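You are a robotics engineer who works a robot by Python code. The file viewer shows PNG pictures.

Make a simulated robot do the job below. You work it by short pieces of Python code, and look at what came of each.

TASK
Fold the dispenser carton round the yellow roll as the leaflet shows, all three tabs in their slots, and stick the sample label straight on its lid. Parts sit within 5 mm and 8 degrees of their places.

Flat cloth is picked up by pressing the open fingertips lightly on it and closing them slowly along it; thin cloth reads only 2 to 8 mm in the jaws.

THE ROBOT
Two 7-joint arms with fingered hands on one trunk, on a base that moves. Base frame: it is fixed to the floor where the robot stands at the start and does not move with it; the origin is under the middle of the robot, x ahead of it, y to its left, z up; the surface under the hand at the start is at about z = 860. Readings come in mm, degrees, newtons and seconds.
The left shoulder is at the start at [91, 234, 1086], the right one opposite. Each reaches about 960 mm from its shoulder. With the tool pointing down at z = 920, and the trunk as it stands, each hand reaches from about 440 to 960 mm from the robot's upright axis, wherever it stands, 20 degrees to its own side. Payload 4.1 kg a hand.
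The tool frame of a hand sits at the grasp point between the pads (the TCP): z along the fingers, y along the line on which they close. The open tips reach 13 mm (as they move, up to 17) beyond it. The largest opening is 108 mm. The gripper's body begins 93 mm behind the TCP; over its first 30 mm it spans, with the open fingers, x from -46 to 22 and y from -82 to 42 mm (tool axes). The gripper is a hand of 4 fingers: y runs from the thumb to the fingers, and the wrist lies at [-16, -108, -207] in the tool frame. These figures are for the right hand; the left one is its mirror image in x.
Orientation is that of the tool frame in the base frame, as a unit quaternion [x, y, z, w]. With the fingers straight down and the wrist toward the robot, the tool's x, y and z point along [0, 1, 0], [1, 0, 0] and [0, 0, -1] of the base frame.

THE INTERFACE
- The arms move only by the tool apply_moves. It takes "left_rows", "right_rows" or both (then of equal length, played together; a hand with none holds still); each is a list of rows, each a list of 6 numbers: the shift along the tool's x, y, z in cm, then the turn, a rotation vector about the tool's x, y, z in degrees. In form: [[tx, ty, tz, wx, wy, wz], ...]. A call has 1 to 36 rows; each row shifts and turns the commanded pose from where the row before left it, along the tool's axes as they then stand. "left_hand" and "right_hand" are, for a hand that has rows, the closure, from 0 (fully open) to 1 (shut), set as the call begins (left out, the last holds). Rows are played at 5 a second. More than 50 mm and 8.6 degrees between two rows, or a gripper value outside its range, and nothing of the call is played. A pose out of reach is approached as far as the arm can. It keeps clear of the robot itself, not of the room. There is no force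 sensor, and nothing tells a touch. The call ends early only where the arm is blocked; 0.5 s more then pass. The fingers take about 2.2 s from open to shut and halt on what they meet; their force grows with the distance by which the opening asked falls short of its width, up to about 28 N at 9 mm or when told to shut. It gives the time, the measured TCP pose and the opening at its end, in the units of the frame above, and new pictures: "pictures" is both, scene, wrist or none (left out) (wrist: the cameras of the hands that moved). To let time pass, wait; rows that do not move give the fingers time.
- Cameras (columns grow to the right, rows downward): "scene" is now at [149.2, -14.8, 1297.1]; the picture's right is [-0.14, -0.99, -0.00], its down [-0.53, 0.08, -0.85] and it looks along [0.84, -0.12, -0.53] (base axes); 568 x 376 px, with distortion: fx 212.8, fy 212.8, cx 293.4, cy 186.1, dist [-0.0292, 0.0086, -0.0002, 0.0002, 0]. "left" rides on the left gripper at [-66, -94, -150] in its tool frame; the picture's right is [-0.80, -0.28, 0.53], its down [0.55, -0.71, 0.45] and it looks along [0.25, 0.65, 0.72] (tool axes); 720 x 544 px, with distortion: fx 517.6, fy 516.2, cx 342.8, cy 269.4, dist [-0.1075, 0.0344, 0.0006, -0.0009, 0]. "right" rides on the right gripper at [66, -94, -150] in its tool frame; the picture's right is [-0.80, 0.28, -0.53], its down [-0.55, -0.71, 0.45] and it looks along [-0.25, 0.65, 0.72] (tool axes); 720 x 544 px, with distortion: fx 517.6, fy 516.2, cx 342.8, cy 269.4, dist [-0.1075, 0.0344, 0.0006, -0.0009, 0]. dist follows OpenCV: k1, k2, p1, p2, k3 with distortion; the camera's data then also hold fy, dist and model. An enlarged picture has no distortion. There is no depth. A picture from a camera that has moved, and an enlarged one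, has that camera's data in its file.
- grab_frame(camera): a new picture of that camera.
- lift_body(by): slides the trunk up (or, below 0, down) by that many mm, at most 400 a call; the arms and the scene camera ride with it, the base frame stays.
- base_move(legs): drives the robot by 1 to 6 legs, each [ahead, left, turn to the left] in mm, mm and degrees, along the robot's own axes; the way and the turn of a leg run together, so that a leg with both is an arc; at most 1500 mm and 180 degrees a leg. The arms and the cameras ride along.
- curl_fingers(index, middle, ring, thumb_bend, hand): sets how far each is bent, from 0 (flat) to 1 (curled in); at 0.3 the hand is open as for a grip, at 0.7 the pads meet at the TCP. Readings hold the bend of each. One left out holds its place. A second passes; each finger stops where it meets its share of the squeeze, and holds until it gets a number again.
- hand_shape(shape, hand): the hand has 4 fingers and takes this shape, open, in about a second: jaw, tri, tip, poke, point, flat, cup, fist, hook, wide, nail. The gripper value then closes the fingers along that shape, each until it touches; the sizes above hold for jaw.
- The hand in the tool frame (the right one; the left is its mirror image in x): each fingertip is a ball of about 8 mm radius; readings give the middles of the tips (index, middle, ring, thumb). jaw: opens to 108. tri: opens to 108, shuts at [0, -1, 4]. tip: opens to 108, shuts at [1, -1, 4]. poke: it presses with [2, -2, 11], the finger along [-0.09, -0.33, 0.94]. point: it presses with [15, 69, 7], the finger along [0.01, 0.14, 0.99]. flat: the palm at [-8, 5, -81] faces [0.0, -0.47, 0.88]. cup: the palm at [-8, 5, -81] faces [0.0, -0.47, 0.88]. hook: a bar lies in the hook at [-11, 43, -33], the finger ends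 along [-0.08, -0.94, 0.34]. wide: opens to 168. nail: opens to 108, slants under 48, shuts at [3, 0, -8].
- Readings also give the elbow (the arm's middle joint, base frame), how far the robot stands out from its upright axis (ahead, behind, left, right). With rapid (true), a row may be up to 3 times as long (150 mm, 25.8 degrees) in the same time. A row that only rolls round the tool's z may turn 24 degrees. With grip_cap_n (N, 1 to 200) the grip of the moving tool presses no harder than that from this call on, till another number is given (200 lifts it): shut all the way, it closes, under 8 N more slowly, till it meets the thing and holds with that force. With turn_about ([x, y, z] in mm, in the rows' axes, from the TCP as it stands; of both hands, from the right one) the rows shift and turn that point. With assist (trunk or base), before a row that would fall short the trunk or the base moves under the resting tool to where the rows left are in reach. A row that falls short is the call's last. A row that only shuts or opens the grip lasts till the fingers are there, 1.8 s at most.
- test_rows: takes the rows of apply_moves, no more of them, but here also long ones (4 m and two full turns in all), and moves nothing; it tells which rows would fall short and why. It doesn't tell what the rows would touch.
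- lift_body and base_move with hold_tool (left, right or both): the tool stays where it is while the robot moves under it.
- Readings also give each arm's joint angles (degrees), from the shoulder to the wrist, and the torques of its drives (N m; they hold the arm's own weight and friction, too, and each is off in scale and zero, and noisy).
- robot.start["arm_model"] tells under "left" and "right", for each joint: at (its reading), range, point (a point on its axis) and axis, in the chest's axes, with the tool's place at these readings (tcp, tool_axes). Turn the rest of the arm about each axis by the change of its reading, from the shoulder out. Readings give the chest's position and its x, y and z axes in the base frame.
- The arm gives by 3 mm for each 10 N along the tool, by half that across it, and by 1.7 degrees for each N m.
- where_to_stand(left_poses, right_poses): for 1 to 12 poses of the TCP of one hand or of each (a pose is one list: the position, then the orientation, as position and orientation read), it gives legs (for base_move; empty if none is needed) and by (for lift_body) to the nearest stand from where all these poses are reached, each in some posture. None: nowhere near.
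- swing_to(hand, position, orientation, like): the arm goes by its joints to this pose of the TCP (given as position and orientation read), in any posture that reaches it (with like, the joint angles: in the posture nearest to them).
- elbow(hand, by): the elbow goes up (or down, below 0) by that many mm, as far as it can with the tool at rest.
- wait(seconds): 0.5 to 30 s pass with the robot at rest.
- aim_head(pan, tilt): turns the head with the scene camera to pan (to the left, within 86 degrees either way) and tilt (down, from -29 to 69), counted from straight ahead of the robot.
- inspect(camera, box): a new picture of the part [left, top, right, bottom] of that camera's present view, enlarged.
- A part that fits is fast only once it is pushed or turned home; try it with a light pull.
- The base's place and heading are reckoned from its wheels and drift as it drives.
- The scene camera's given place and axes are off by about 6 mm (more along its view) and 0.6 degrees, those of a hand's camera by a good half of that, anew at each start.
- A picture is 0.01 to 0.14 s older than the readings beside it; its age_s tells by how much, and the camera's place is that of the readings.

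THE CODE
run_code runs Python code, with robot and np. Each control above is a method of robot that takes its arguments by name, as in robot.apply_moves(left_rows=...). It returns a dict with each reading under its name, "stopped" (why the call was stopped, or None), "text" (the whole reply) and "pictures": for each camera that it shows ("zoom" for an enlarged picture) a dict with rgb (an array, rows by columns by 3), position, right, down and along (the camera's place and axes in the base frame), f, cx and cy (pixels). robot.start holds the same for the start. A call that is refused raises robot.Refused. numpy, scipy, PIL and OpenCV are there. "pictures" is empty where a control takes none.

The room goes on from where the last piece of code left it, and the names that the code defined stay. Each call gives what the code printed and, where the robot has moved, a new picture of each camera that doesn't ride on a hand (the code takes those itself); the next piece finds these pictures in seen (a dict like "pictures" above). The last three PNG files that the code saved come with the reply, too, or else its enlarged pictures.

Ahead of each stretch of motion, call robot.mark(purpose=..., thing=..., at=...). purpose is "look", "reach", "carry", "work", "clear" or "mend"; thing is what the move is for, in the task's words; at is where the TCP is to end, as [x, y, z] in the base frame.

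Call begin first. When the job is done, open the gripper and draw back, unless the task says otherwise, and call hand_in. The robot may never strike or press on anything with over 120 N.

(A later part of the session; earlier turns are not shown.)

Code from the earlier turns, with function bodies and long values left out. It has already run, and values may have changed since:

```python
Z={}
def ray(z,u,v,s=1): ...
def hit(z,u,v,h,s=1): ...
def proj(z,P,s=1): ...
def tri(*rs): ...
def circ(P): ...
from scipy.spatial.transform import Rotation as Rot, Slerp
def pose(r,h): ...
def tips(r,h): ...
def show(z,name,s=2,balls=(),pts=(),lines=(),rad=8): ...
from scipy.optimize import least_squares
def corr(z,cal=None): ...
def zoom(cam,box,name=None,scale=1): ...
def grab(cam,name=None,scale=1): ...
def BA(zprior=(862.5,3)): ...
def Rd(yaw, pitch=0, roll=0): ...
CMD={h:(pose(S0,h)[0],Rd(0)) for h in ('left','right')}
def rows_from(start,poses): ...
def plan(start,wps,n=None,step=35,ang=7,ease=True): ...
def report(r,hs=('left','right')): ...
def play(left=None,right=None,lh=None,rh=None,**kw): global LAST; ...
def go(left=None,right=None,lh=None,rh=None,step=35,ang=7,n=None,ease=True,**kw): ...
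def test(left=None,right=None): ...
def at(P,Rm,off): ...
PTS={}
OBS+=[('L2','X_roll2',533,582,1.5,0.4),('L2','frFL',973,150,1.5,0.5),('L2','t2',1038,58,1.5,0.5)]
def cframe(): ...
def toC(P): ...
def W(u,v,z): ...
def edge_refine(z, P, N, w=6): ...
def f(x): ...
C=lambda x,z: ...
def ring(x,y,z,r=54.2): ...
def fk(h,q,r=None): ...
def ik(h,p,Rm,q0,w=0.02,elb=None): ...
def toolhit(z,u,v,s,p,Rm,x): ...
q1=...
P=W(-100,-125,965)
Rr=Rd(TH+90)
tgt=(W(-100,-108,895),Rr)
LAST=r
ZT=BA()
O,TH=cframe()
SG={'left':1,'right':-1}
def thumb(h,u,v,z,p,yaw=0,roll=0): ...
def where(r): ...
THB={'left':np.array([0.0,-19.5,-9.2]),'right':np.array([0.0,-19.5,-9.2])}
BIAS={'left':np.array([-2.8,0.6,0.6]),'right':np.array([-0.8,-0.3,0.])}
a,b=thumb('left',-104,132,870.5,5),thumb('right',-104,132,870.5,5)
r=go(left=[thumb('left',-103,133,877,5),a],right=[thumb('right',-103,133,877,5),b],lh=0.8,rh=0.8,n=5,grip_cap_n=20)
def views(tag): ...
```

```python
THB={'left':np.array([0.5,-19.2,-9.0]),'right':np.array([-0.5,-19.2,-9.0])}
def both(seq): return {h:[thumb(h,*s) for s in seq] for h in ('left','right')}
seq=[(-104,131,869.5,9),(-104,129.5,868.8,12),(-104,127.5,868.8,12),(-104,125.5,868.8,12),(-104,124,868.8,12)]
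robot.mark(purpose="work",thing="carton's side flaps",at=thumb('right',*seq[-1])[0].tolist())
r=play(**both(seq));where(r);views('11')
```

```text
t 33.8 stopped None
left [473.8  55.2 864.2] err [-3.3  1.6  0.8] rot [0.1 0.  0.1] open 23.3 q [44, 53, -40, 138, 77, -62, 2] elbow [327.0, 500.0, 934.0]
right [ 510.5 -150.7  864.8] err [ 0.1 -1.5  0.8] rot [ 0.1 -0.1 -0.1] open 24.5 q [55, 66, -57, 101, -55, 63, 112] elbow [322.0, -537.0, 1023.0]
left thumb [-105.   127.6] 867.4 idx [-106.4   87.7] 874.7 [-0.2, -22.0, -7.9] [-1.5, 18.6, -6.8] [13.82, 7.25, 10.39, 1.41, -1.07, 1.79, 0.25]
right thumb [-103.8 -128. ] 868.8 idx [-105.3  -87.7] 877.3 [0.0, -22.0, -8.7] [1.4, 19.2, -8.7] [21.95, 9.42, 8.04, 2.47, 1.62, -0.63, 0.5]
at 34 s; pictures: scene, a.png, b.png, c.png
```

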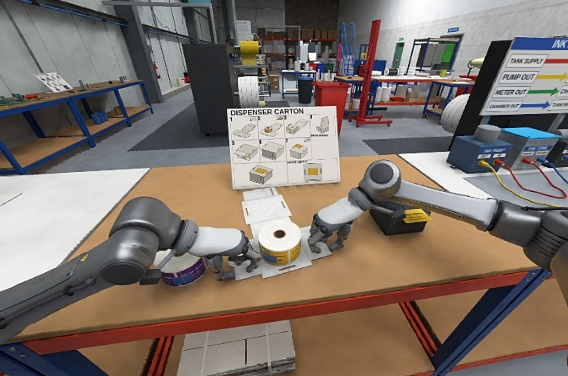

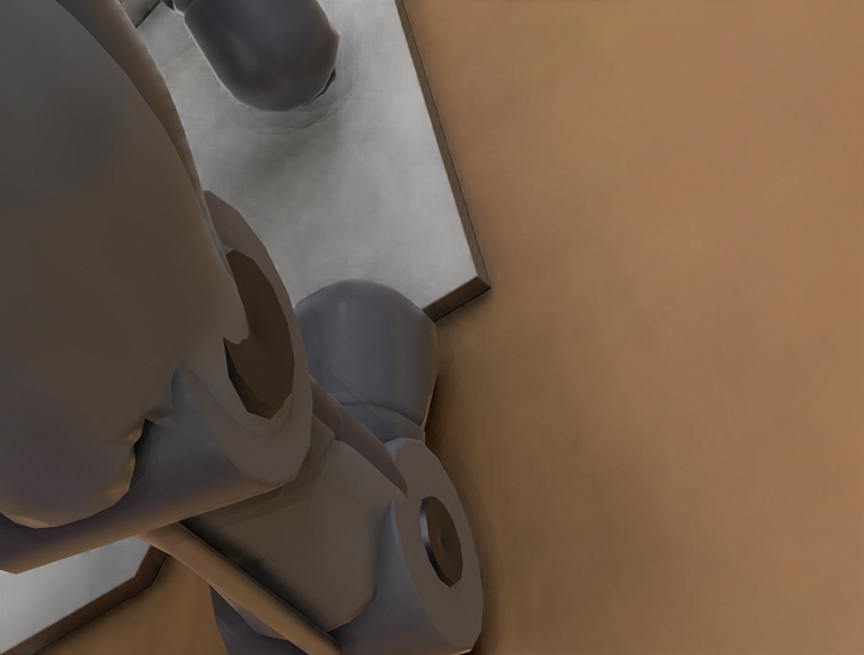

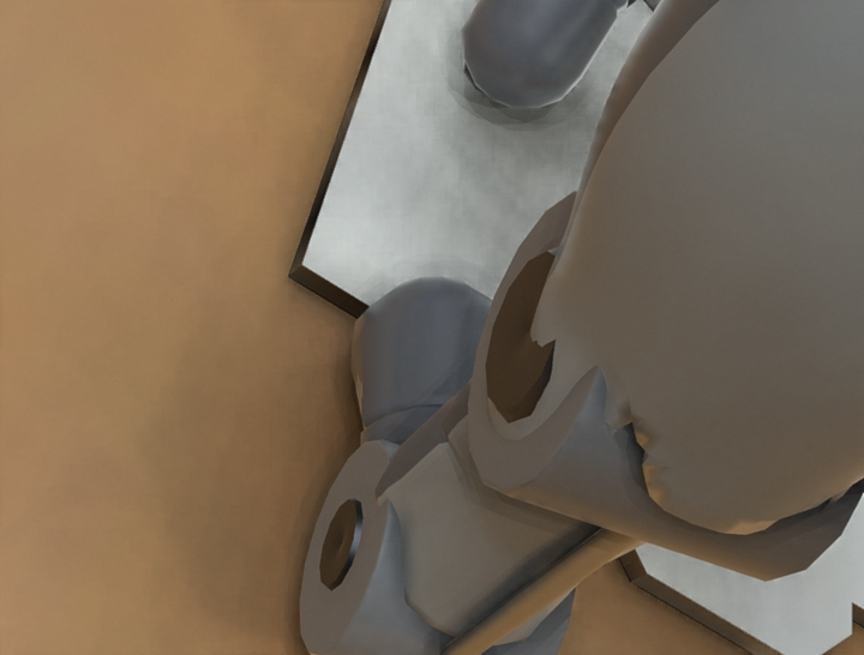

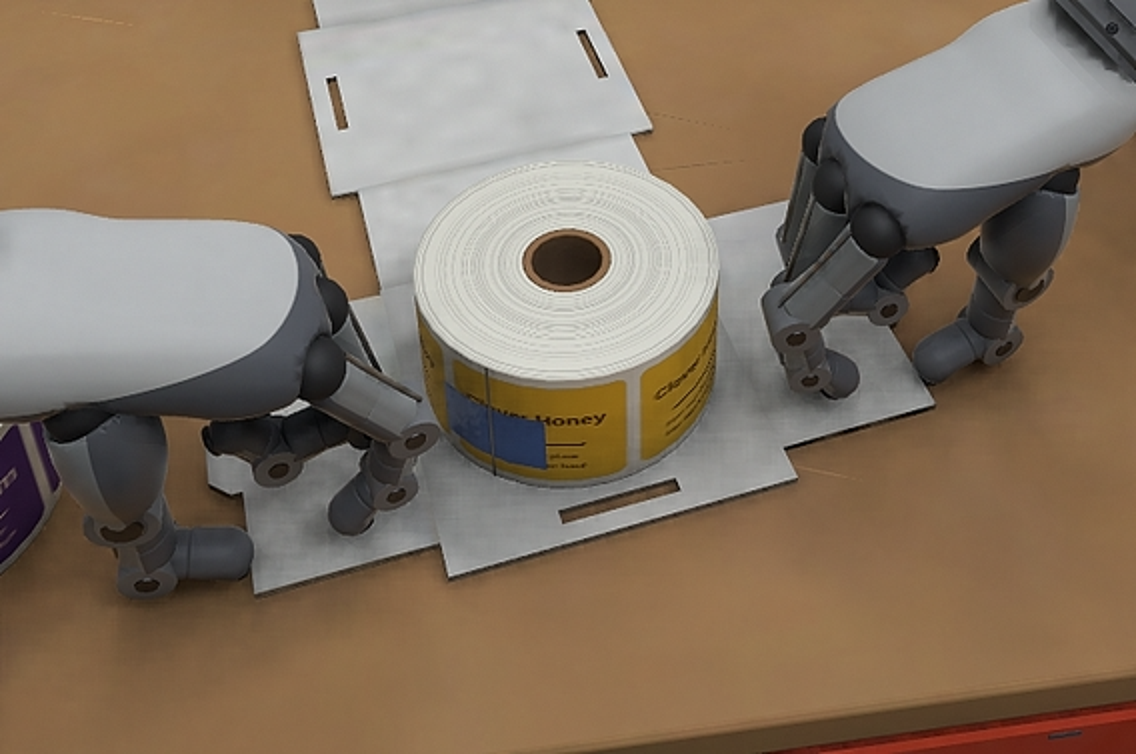

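```python
def arc(th,rad,nrm,p,u=-104):
    t=np.radians(th);return (u,61+rad*np.cos(t)-nrm*np.sin(t),863+rad*np.sin(t)+nrm*np.cos(t),p)
seq=[arc(t,63,5.8,12) for t in (2,5,8,11,14)]
robot.mark(purpose="work",thing="carton's side flaps",at=thumb('right',*seq[-1])[0].tolist())
r=play(**both(seq));where(r);views('12')
```

```text
t 35.3 stopped None
left [474.7  53.8 878.2] err [-3.   3.5 -0.3] rot [ 0.2 -0.2 -0.1] open 22.8 q [46, 53, -39, 139, 78, -63, 4] elbow [333.0, 497.0, 943.0]
right [ 509.7 -149.9  879.2] err [-0.1 -3.9  0.1] rot [ 0.5 -0.3 -0. ] open 23.4 q [56, 66, -56, 101, -54, 63, 113] elbow [322.0, -538.0, 1030.0]
left thumb [-104.4  126.1] 881.4 idx [-105.6   86.1] 888.7 [-0.2, -22.0, -7.9] [-1.5, 18.6, -6.8] [15.15, 5.51, 11.74, 1.53, -0.94, 3.46, 0.5]
right thumb [-104.4 -126.3] 883.0 idx [-105.9  -86.7] 891.5 [-0.1, -21.3, -8.2] [1.4, 19.2, -8.7] [22.29, 6.4, 8.54, 4.31, 2.74, -0.7, 0.59]
at 35 s; pictures: scene, a.png, b.png, c.png
```

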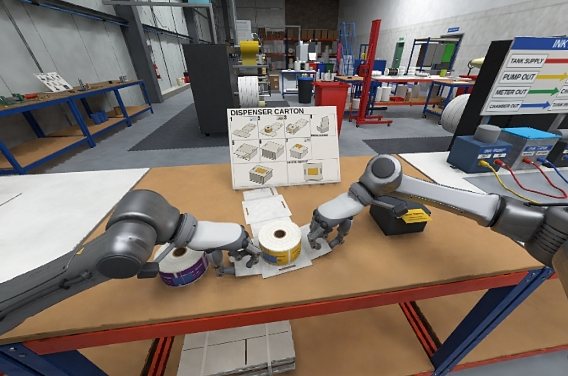

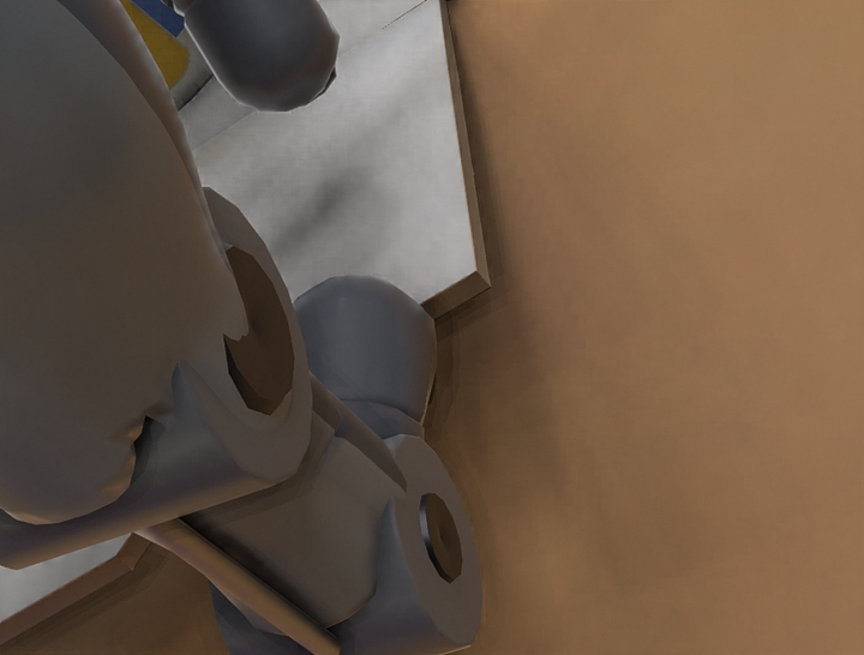

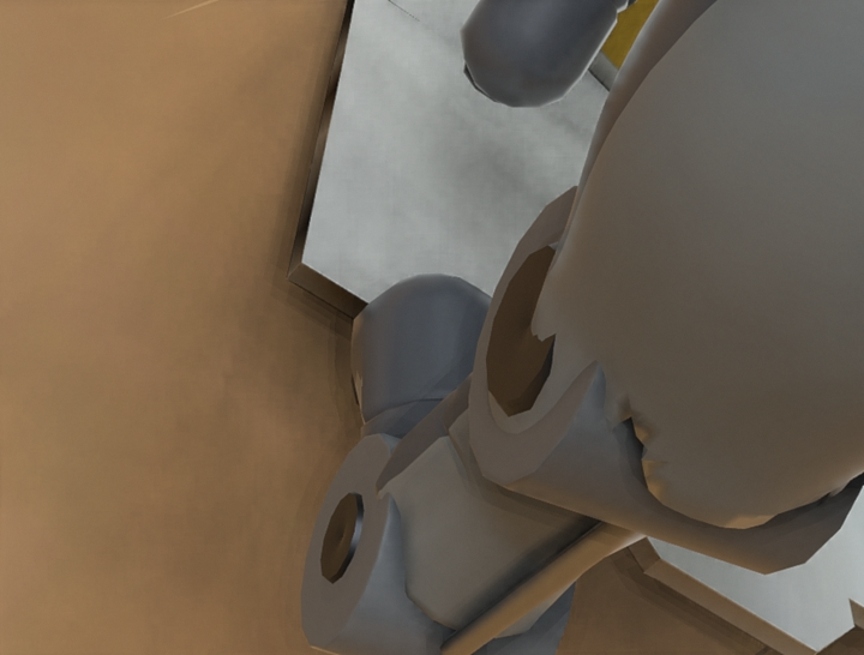

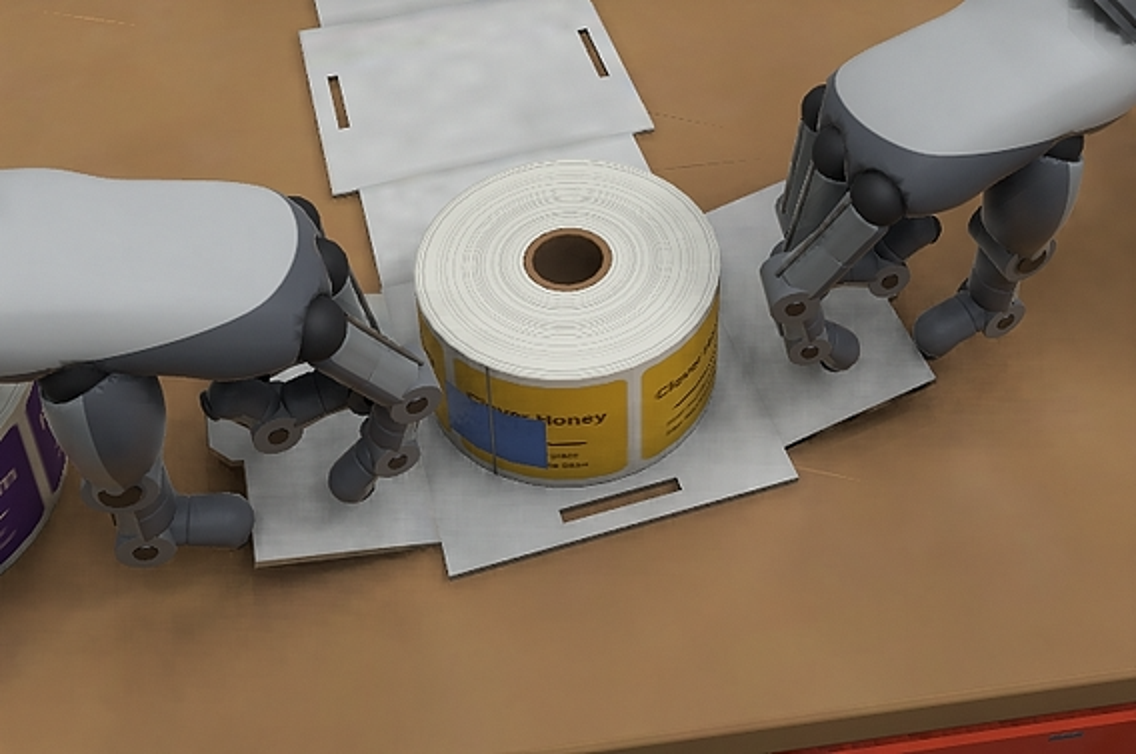

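```python
seq=[arc(20,65.5,3.5,13),arc(28,66,1.5,15),arc(36,66,-0.5,18),arc(44,66,-2.3,20),arc(52,66,-4,23),arc(60,65,-5.5,26),arc(68,63,-7.5,28),arc(76,59,-9.3,30),arc(83,54,-9.7,31),arc(88,50,-9.7,32)]
for h in ('left','right'):
    q=np.array(LAST[h+'_joint angles'])
    for s in seq[1::2]:
        q,e,el=ik(h,*thumb(h,*s),q);print(h,np.round(s,1),q,round(e,2),el)
z=corr(Z['s1full']);print([hit(z,*p,861.5,2) for p in [(0,685),(400,620),(800,565),(1090,528),(300,335),(30,620)]])
```

```text
left [-104.   118.6  895.3   15. ] [ 45.3  52.6 -37.3 137.5  79.3 -60.7   2.6] 0.0 [332.5 497.2 937.5]
left [-104.   110.1  907.2   20. ] [ 43.7  52.  -35.1 137.7  79.6 -57.3   1.7] 0.0 [327.3 497.2 929. ]
left [-104.    98.3  916.5   26. ] [ 41.3  50.6 -33.3 137.7  79.2 -53.2   0.3] 0.0 [320.9 494.2 914. ]
left [-104.    84.3  918.    30. ] [ 39.8  48.4 -33.2 137.2  77.5 -50.5  -0.5] 0.0 [319.  485.7 898.8]
left [-104.    72.4  912.6   32. ] [ 38.8  46.4 -34.  136.5  75.4 -49.   -1.1] 0.0 [318.5 476.7 886.3]
right [-104.   118.6  895.3   15. ] [ 55.3  65.7 -54.9 100.  -51.1  63.3 111.7] 0.0 [ 322.2 -534.5 1025.6]
right [-104.   110.1  907.2   20. ] [ 53.3  65.1 -52.5 100.1 -47.4  62.5 109.9] 0.0 [ 319.2 -534.8 1015.9]
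right [-104.    98.3  916.5   26. ] [ 50.5  63.7 -49.9 100.2 -43.6  61.3 107.7] 0.0 [ 316.3 -533.3 1000.2]
right [-104.    84.3  918.    30. ] [ 48.7  61.9 -48.7 100.6 -41.7  59.7 106.4] 0.0 [ 316.5 -529.   985.8]
right [-104.    72.4  912.6   32. ] [ 47.6  60.4 -48.5 100.9 -41.4  58.2 105.7] 0.0 [ 317.7 -524.2  974.5]
[array([394.2, 470.8, 861.5]), array([401.3, 134.8, 861.5]), array([ 397.8, -294.5,  861.5]), array([ 387. , -680.4,  861.5]), array([1085.1,  493.7,  861.5]), array([453.6, 499.5, 861.5])]
at 35 s; pictures: none, as the robot has not moved
```

```python
seq=[arc(20,66,3.5,13),arc(28,66.5,1.5,15),arc(36,66.5,-0.5,17.5),arc(44,66.5,-2.3,20),arc(52,66.3,-4,22.5),arc(60,65.5,-5.5,25),arc(68,64,-7.3,27)]
robot.mark(purpose="work",thing="carton's side flaps",at=thumb('right',*seq[-1])[0].tolist())
r=play(**both(seq));where(r)
def views(tag):
    Z['L'+tag]=grab('left','a.png',1.3);Z['R'+tag]=grab('right','b.png',1.3)
    Z['s'+tag]=zoom('scene',[210,195,350,290],'c.png',2)
views('13')
```

```text
t 37.3 stopped None
left [479.7  20.6 921.1] err [-3.  -0.7  1.4] rot [ 0.1 -0.1  0. ] open 20.2 q [41, 50, -33, 139, 78, -52, 2] elbow [322.0, 492.0, 917.0]
right [ 503.6 -117.   921. ] err [-1.2 -0.1  0.7] rot [ 0.2  0.  -0.4] open 21.1 q [51, 64, -50, 102, -43, 60, 108] elbow [317.0, -535.0, 1001.0]
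left thumb [-104.5   90.2] 920.8 idx [-106.4   55.8] 935.6 [0.4, -18.7, -9.2] [-1.5, 18.6, -6.8] [13.15, 7.78, 11.2, 1.82, -0.95, 1.15, 0.29]
right thumb [-104.6  -91.2] 919.8 idx [-106.4  -57.1] 937.4 [-0.1, -19.2, -8.4] [1.4, 19.2, -8.7] [20.66, 11.33, 8.8, 1.37, 1.55, -0.2, 0.5]
at 37 s; pictures: scene, a.png, b.png, c.png
```

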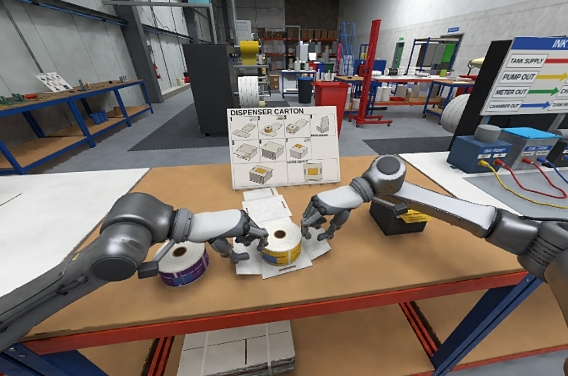

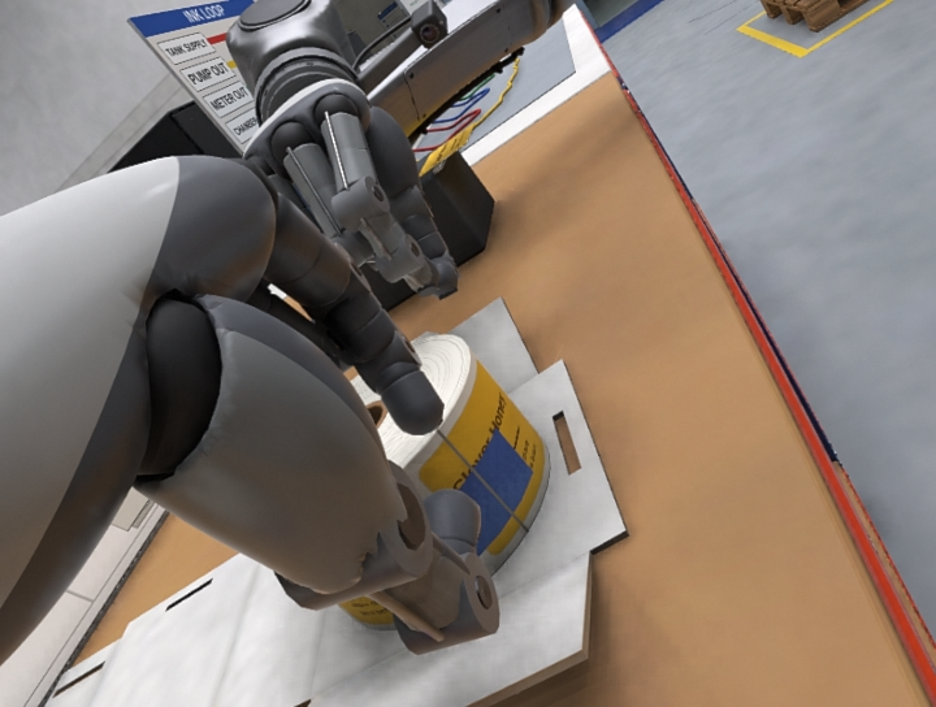

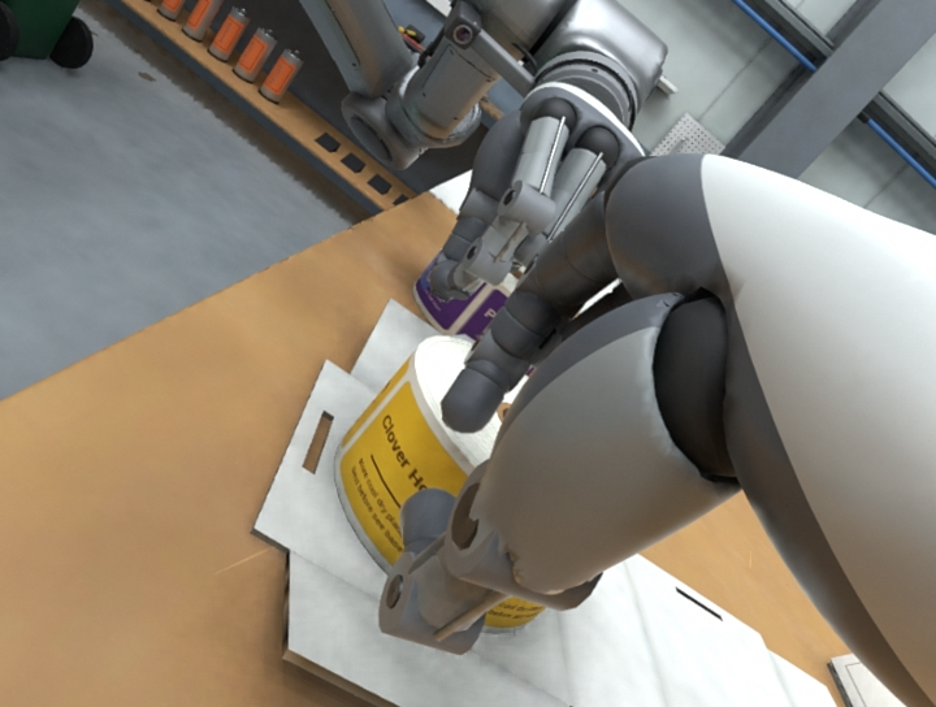

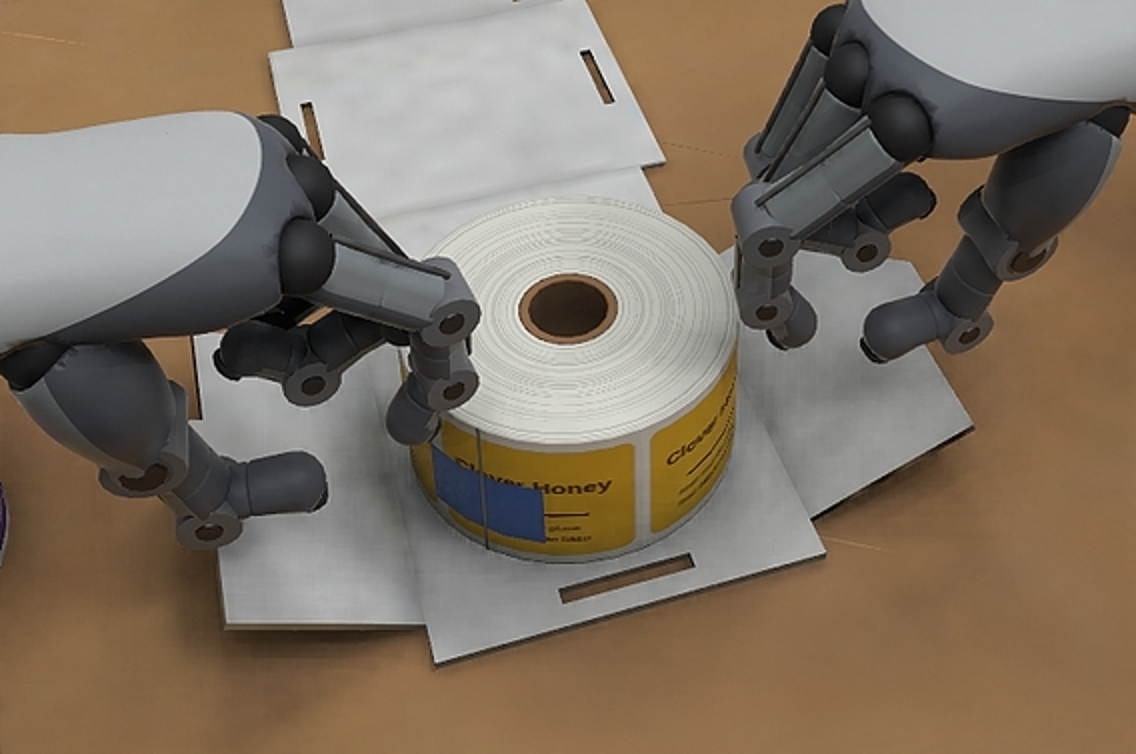

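```python
def flap_pt(sg,th,u,rad=59.8,nrm=1.5):
    t=np.radians(th);return W(u,sg*(61+rad*np.cos(t)-nrm*np.sin(t)),ZT-1.5+rad*np.sin(t)+nrm*np.cos(t))
def flap_fit(sg,obs):
    s=least_squares(lambda x:np.concatenate([proj(corr(z),flap_pt(sg,x[0],u,rad,nrm),sc)[0]-uv for z,sc,uv,u,rad,nrm in obs]),[45]);return s.x[0].round(1),s.fun
print(flap_fit(1,[(Z['s13'],2,(225,624),-119,59.8,1.5),(Z['L13'],1.3,(582,650),-119,59.8,1.5),(Z['R13'],1.3,(391,298),-119,59.8,1.5)]))
print(flap_fit(-1,[(Z['s13'],2,(974,427),-119,59.8,1.5),(Z['L13'],1.3,(500,297),-119,59.8,1.5),(Z['R13'],1.3,(287,650),-119,59.8,1.5)]))
for k,p in {'baseFL':(435,662),'baseFR':(826,554),'lidNR':(665,161),'lidFL':(268,52)}.items(): print(k,toC(hit(corr(Z['s13']),*p,ZT,2))-toC(PTS[k]))
```

```text
(np.float64(23.0), array([ 2.2,  0.6,  3.8, -1.5, -0.1, -3.1]))
(np.float64(21.0), array([ 0.9, -1.3,  2. ,  1.2,  3.6,  2.1]))
baseFL [-0.3  0.3]
baseFR [-1.7  0.6]
lidNR [-0.7 -0.4]
lidFL [ 0.1 -1.2]
at 37 s; pictures: none, as the robot has not moved
```

```python
BIAS={'left':np.array([-2.8,0.2,0.8]),'right':np.array([-0.9,-0.2,0.3])}
seq=[(-104,104,920,27),(-104,122,910,26),(-104,132,895,25),(-104,132,881,25),(-104,126,874.5,25),(-104,118,873.5,25)]
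robot.mark(purpose="mend",thing="carton's side flaps",at=thumb('right',*seq[-1])[0].tolist())
r=play(**both(seq));where(r);views('14')
```

```text
time_s: 39.8
left_position: [473.5, 56.3, 876.2]
left_orientation: [0.972, 0.085, 0.019, 0.217]
left_opening: 20.8
left_shape: nail
left_bend: [0.7, 0.93, 0.95, 0.29]
left_fingertips: [[-1.5, 18.6, -6.8], [9.5, -4.0, -51.0], [28.4, -7.4, -60.4], [0.4, -18.7, -9.2]]
left_joint angles: [35.0, 54.5, -32.4, 139.1, 80.7, -50.8, -5.5]
left_joint torques: [12.14, 8.86, 10.86, 1.98, -0.92, 1.21, 0.28]
left_elbow: [286.6, 520.5, 901.7]
right_position: [517.9, -155.7, 896.7]
right_orientation: [-0.083, 0.973, 0.213, -0.004]
right_opening: 21.1
right_shape: nail
right_bend: [0.7, 0.93, 0.95, 0.28]
right_fingertips: [[1.4, 19.2, -8.7], [-9.8, -4.0, -51.3], [-27.1, -8.3, -59.6], [-0.1, -19.2, -8.4]]
right_joint angles: [48.3, 66.2, -49.3, 98.7, -43.2, 63.0, 102.8]
right_joint torques: [20.04, 12.41, 8.22, 1.16, 1.53, -0.02, 0.5]
right_elbow: [301.4, -548.4, 996.4]
left joints allow a turn about the tool's z of: [200.0, -20.0]
right joints allow a turn about the tool's z of: [50.0, -300.0]
trunk travel left (down, up): [-573.0, 367.0]
robot x, y, heading: [2.5, 2.3, -0.2]
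stands out: [634.0, 289.0, 599.0, 624.0]
chest position: [3.9, -0.5, 1066.2]
chest axes: [[1.0, 0.0003, -0.0034], [-0.0003, 1.0, 0.0003], [0.0034, -0.0003, 1.0]]
head pan, tilt: [-8.3, 32.0]
stopped in row 6 (right hand): the arm was blocked; the commanded pose is now the measured one
t 39.8 stopped stopped in row 6 (right hand): the arm was blocked; the commanded pose is now the measured one
left [473.5  56.3 876.2] err [-4.7  8.8  3.5] rot [-0.2  0.1 -0.2] open 20.8 q [35, 54, -32, 139, 81, -51, -6] elbow [287.0, 520.0, 902.0]
right [ 517.9 -155.7  896.7] err [  8.5 -12.9  23.5] rot [ 0.4 -1.6 -0.3] open 21.1 q [48, 66, -49, 99, -43, 63, 103] elbow [301.0, -548.0, 996.0]
left thumb [-104.6  126.4] 876.6 idx [-106.4   91.6] 890.3 [0.4, -18.7, -9.2] [-1.5, 18.6, -6.8] [12.14, 8.86, 10.86, 1.98, -0.92, 1.21, 0.28]
right thumb [ -97.4 -131.8] 896.4 idx [-99.1 -97. ] 912.5 [-0.1, -19.2, -8.4] [1.4, 19.2, -8.7] [20.04, 12.41, 8.22, 1.16, 1.53, -0.02, 0.5]
at 40 s; pictures: scene, a.png, b.png, c.png
```

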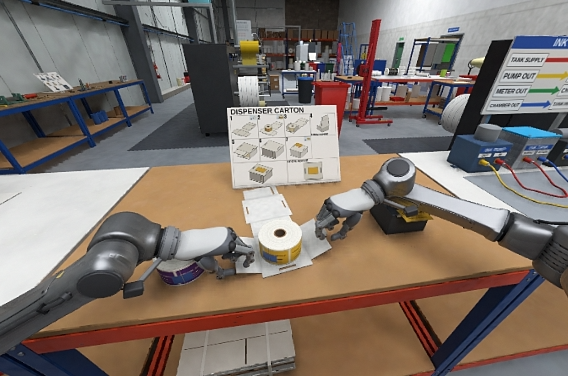

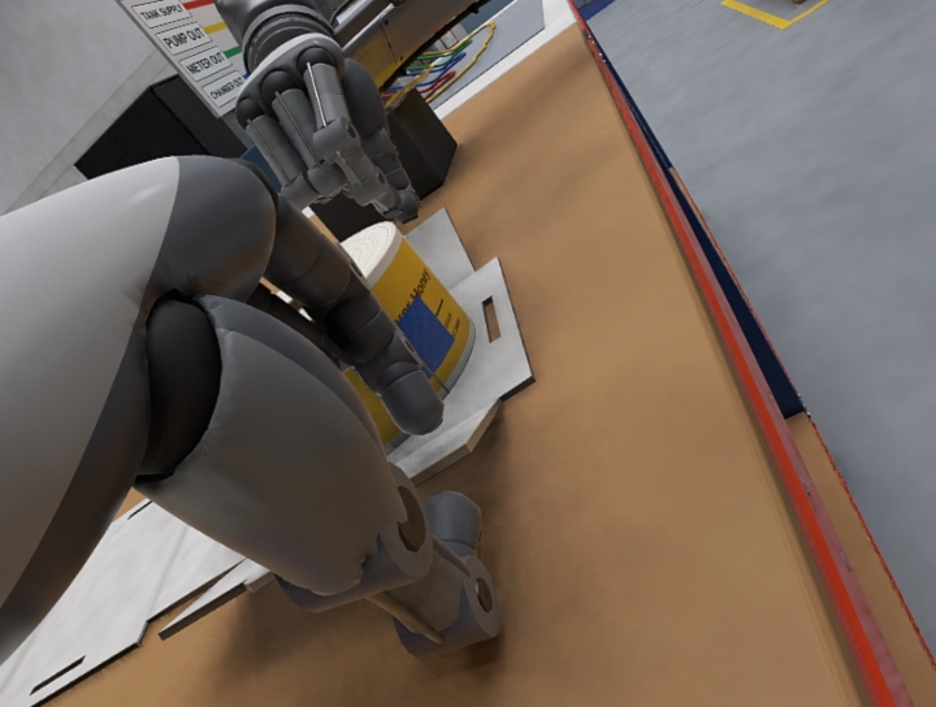

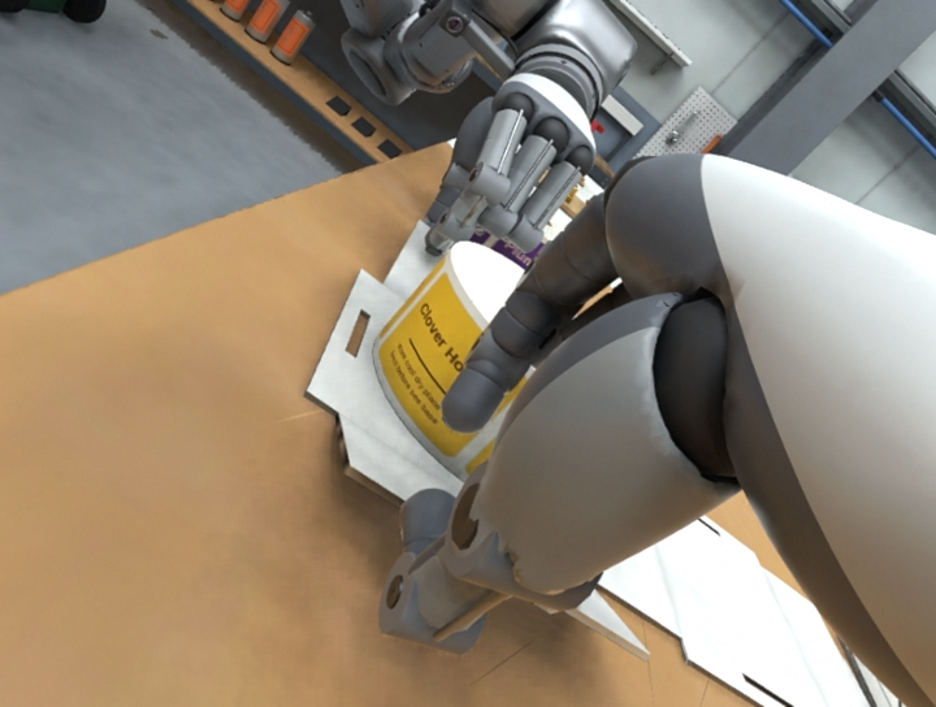

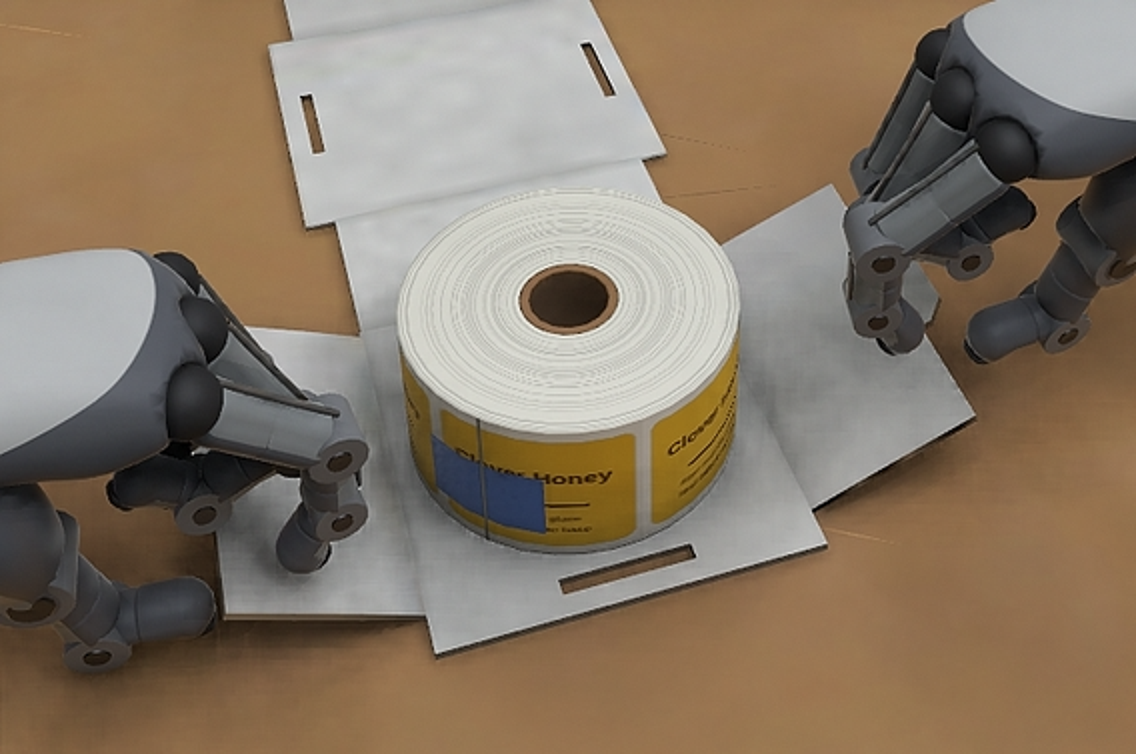

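```python
Z['d1']=zoom('scene',[340,150,470,245],'a.png',2)
Z['d2']=zoom('left',[230,0,450,170],'b.png',1.5)
Z['d3']=zoom('scene',[420,150,568,300],'c.png',2)
p,Rm=pose(r,'right');print('cam',p+Rm@[66,-94,-150],'wrist',p+Rm@[-16,-108,-207]);print(fk('right',r['right_joint angles'])[2])
```

```text
cam [ 474.3 -312.8  992.2] wrist [ 559.9 -335.5 1040.5]
[[  69.4 -165.3 1066.6]
 [  85.5 -236.7 1073.7]
 [ 141.9 -334.4 1051.5]
 [ 300.4 -546.2  998.5]
 [ 401.9 -503.8  990.6]
 [ 555.2 -335.2 1042.6]
 [ 548.1 -287.4 1016.3]]
at 40 s; pictures: a.png, b.png, c.png
```

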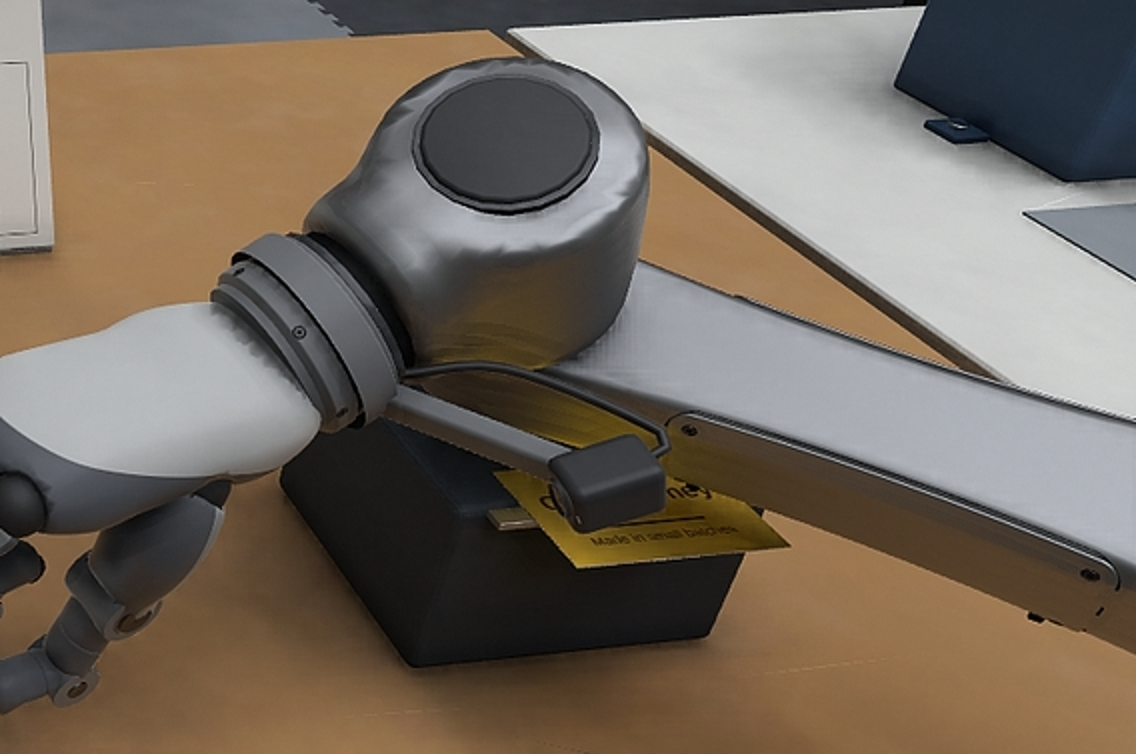

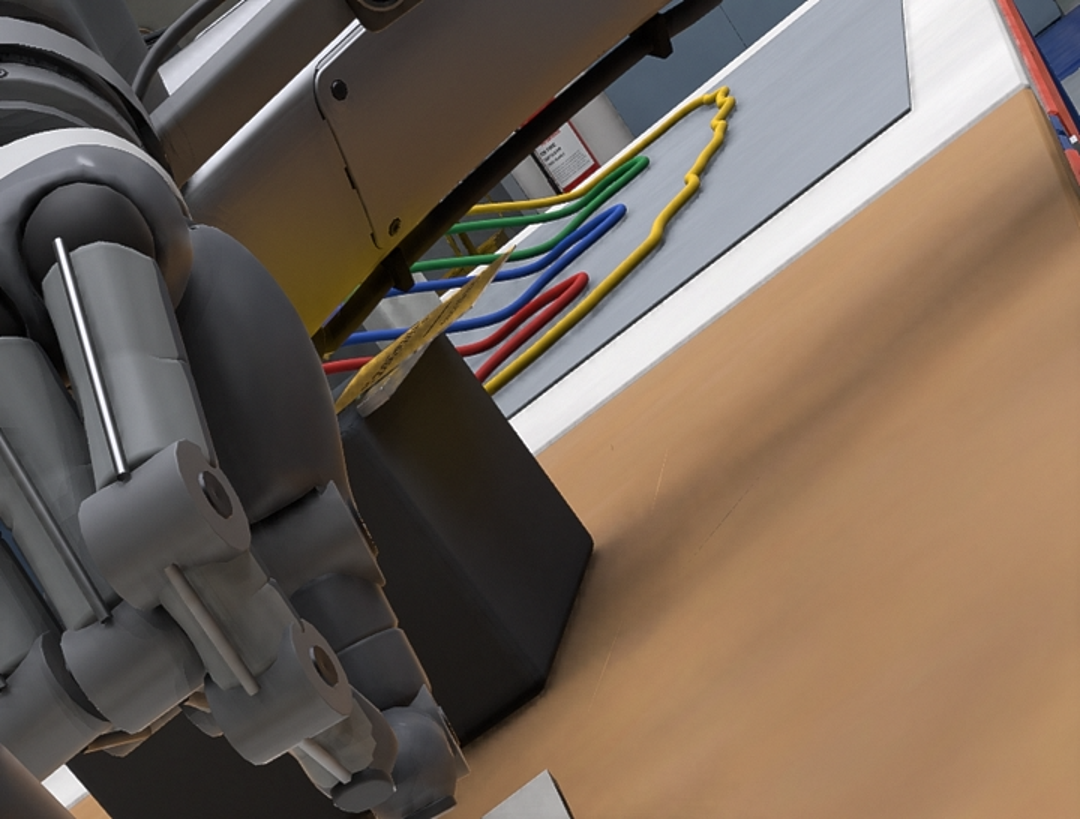

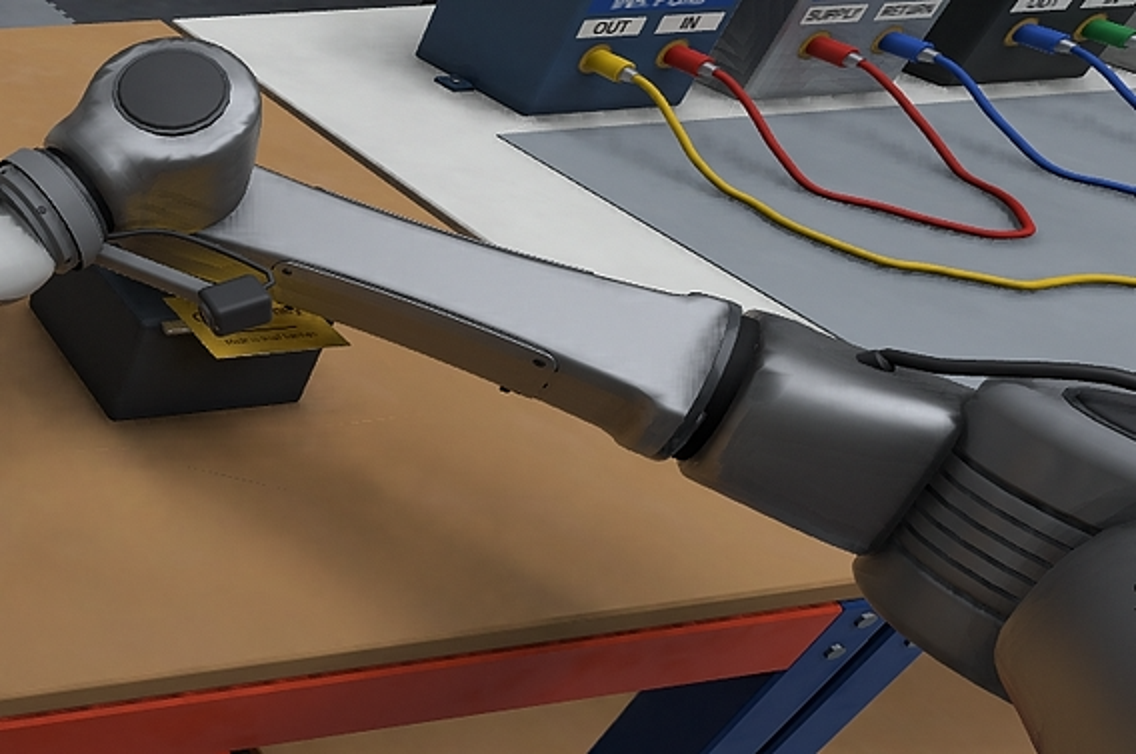

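```python
for h in ('left','right'): CMD[h]=pose(r,h)
print(r['text'][-200:])
# start picture of the label (same camera pose as at start)
zs=dict(Z['near']);zs.update(corr(Z['d1']))
zz=zoom('scene',[360,180,450,240]);old=dict(zz);old.update({k:Z['near'][k] for k in('position','right','down','along')});old=corr(old);Z['lab0']=old
lab0={'FL':(452,377),'FR':(770,348),'NR':(924,496),'NL':(586,531)}
zr=corr(Z['Rlab'])
P,e=tri(ray(old,*lab0['FL'],2),ray(zr,362,710,1.5));print('label FL',P,e)
print('NL',tri(ray(corr(Z['d1']),577,568,2),ray(old,*lab0['NL'],2)))
for k,p in lab0.items(): print(k,hit(old,*p,P[2],2))
print('now',hit(corr(Z['d1']),577,568,P[2],2),hit(corr(Z['d1']),790,546,P[2],2),hit(corr(Z['d1']),495,472,P[2],2))
print('NR tri',tri(ray(old,*lab0['NR'],2),ray(corr(Z['d2']),515,247,1.5)))
print('top corners',tri(ray(old,172,166,2),ray(zr,524,146,1.5)),tri(ray(old,400,440,2),ray(zr,185,765,1.5)))
print([hit(old,*p,P[2]-1,2) for p in [(172,166),(607,130),(897,398),(400,440),(455,468),(893,424)]],hit(old,320,686,861.5,2))
for s in [(-104,124,868.8,12),(-104,132,895,25),(-104,132,881,25)]:
    q,e,el=ik('right',*thumb('right',*s),np.array(r['right_joint angles']));pts=fk('right',q)[2]
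    print(s,q,pts[5])
```

```text
es: [[1.0, 0.0003, -0.0034], [-0.0003, 1.0, 0.0003], [0.0034, -0.0003, 1.0]]
head pan, tilt: [-8.3, 32.0]
stopped in row 6 (right hand): the arm was blocked; the commanded pose is now the measured one
label FL [ 556.4 -360.   937.5] [0.1, 0.1]
NL (array([ 485.1, -338.4,  958.7]), [0.2, 0.2])
FL [ 556.3 -360.   937.5]
FR [ 555.6 -436.2  937.5]
NR [ 505.6 -434.9  937.5]
NL [ 506.  -359.   937.5]
now [ 506.3 -358.8  937.5] [ 506.  -434.4  937.5] [ 556.  -360.5  937.5]
NR tri (array([ 506.6, -435.9,  936.6]), [0.1, 0.1])
top corners (array([ 646.8, -340.8,  934.9]), [0.2, 0.2]) (array([ 540.7, -339.6,  935. ]), [0.3, 0.3])
[array([ 644.7, -339.2,  936.5]), array([ 644.2, -455.8,  936.5]), array([ 536.6, -453.1,  936.5]), array([ 539.2, -338. ,  936.5]), array([ 529.1, -344.5,  936.5]), array([ 528.7, -446. ,  936.5])] [ 541.9 -340.2  861.5]
(-104, 124, 868.8, 12) [ 55.   65.2 -56.3  99.6 -54.5  63.3 111.9] [ 552.  -293.2 1043.6]
(-104, 132, 895, 25) [ 48.2  65.7 -49.8  97.7 -42.4  64.2 102.9] [ 559.5 -336.6 1036.5]
(-104, 132, 881, 25) [ 47.1  65.2 -50.2  97.3 -43.   63.8 101.7] [ 559.5 -336.6 1022.5]
at 40 s; pictures: 114_zoom.png
```

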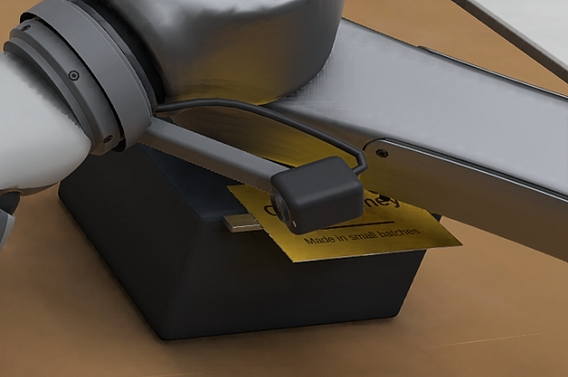

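```python
BIAS={'left':np.array([-1.,0.,0.3]),'right':np.array([-0.3,0,0.])}
Rs=[(-100,131,891,19),(-103,129.5,882,16),(-104,127,876.5,15),(-104,121,876,15)]
robot.mark(purpose="mend",thing="carton's side flaps",at=thumb('right',*Rs[-1])[0].tolist())
Ls=[(-104.5,126,876.3,25),(-104,125,876,25),(-104,123.5,875.5,25),(-104,121,875,25)]
r=play(left=[thumb('left',*s) for s in Ls],right=[thumb('right',*s) for s in Rs]);where(r)
if not r['stopped']:
    A=[(28,56,17),(36,54,19),(45,53,21),(54,52,23),(63,51,25),(72,50,26),(80,49,27),(86,48,27)]
    robot.mark(purpose="work",thing="carton's side flaps",at=thumb('right',*arc(86,48,-10.5,27))[0].tolist())
    r=play(left=[thumb('left',*arc(t,rad,-10.5,max(p,25))) for t,rad,p in A],right=[thumb('right',*arc(t,rad,-10.5,p)) for t,rad,p in A]);where(r)
views('15')
```

```text
t 40.9 stopped None
left [477.7  51.7 874.7] err [1.8 1.  0. ] rot [-0.2 -0.1 -0.1] open 20.8 q [36, 54, -33, 138, 80, -51, -5] elbow [288.0, 514.0, 900.0]
right [ 508.9 -145.5  872.5] err [-0.5  0.8  0.2] rot [-0.1  0.1 -0.1] open 21.1 q [54, 66, -55, 101, -52, 62, 110] elbow [320.0, -538.0, 1017.0]
left thumb [-101.2  121.2] 875.1 idx [-103.1   86.4] 888.8 [0.4, -18.7, -9.2] [-1.5, 18.6, -6.8] [13.6, 8.86, 11.49, 2.68, -1.07, 1.04, 0.28]
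right thumb [-104.4 -120. ] 875.6 idx [-105.9  -83. ] 885.9 [-0.1, -19.2, -8.4] [1.4, 19.2, -8.7] [21.04, 12.58, 9.47, 1.55, 1.52, -0.18, 0.5]
t 43.0 stopped None
left [485.2   6.1 910.2] err [ 1.4  0.9 -0.3] rot [ 0.1  0.2 -0.2] open 22.2 q [42, 48, -35, 138, 75, -53, 3] elbow [331.0, 478.0, 900.0]
right [ 500.4 -101.3  909.8] err [-1.  -0.8 -1. ] rot [ 0.3  0.3 -0.1] open 22.0 q [51, 62, -51, 102, -45, 58, 110] elbow [323.0, -530.0, 994.0]
left thumb [-102.5   76.4] 909.9 idx [-103.5   40.6] 924.7 [-0.4, -20.0, -9.8] [-1.5, 18.6, -6.8] [14.84, 7.46, 11.53, 2.25, -1.1, 1.54, 0.45]
right thumb [-105.2  -75.2] 908.7 idx [-106.7  -41.1] 926.2 [-0.1, -19.2, -8.4] [1.4, 19.2, -8.7] [21.61, 10.38, 8.31, 2.19, 1.59, -0.36, 0.56]
at 43 s; pictures: scene, a.png, b.png, c.png
```

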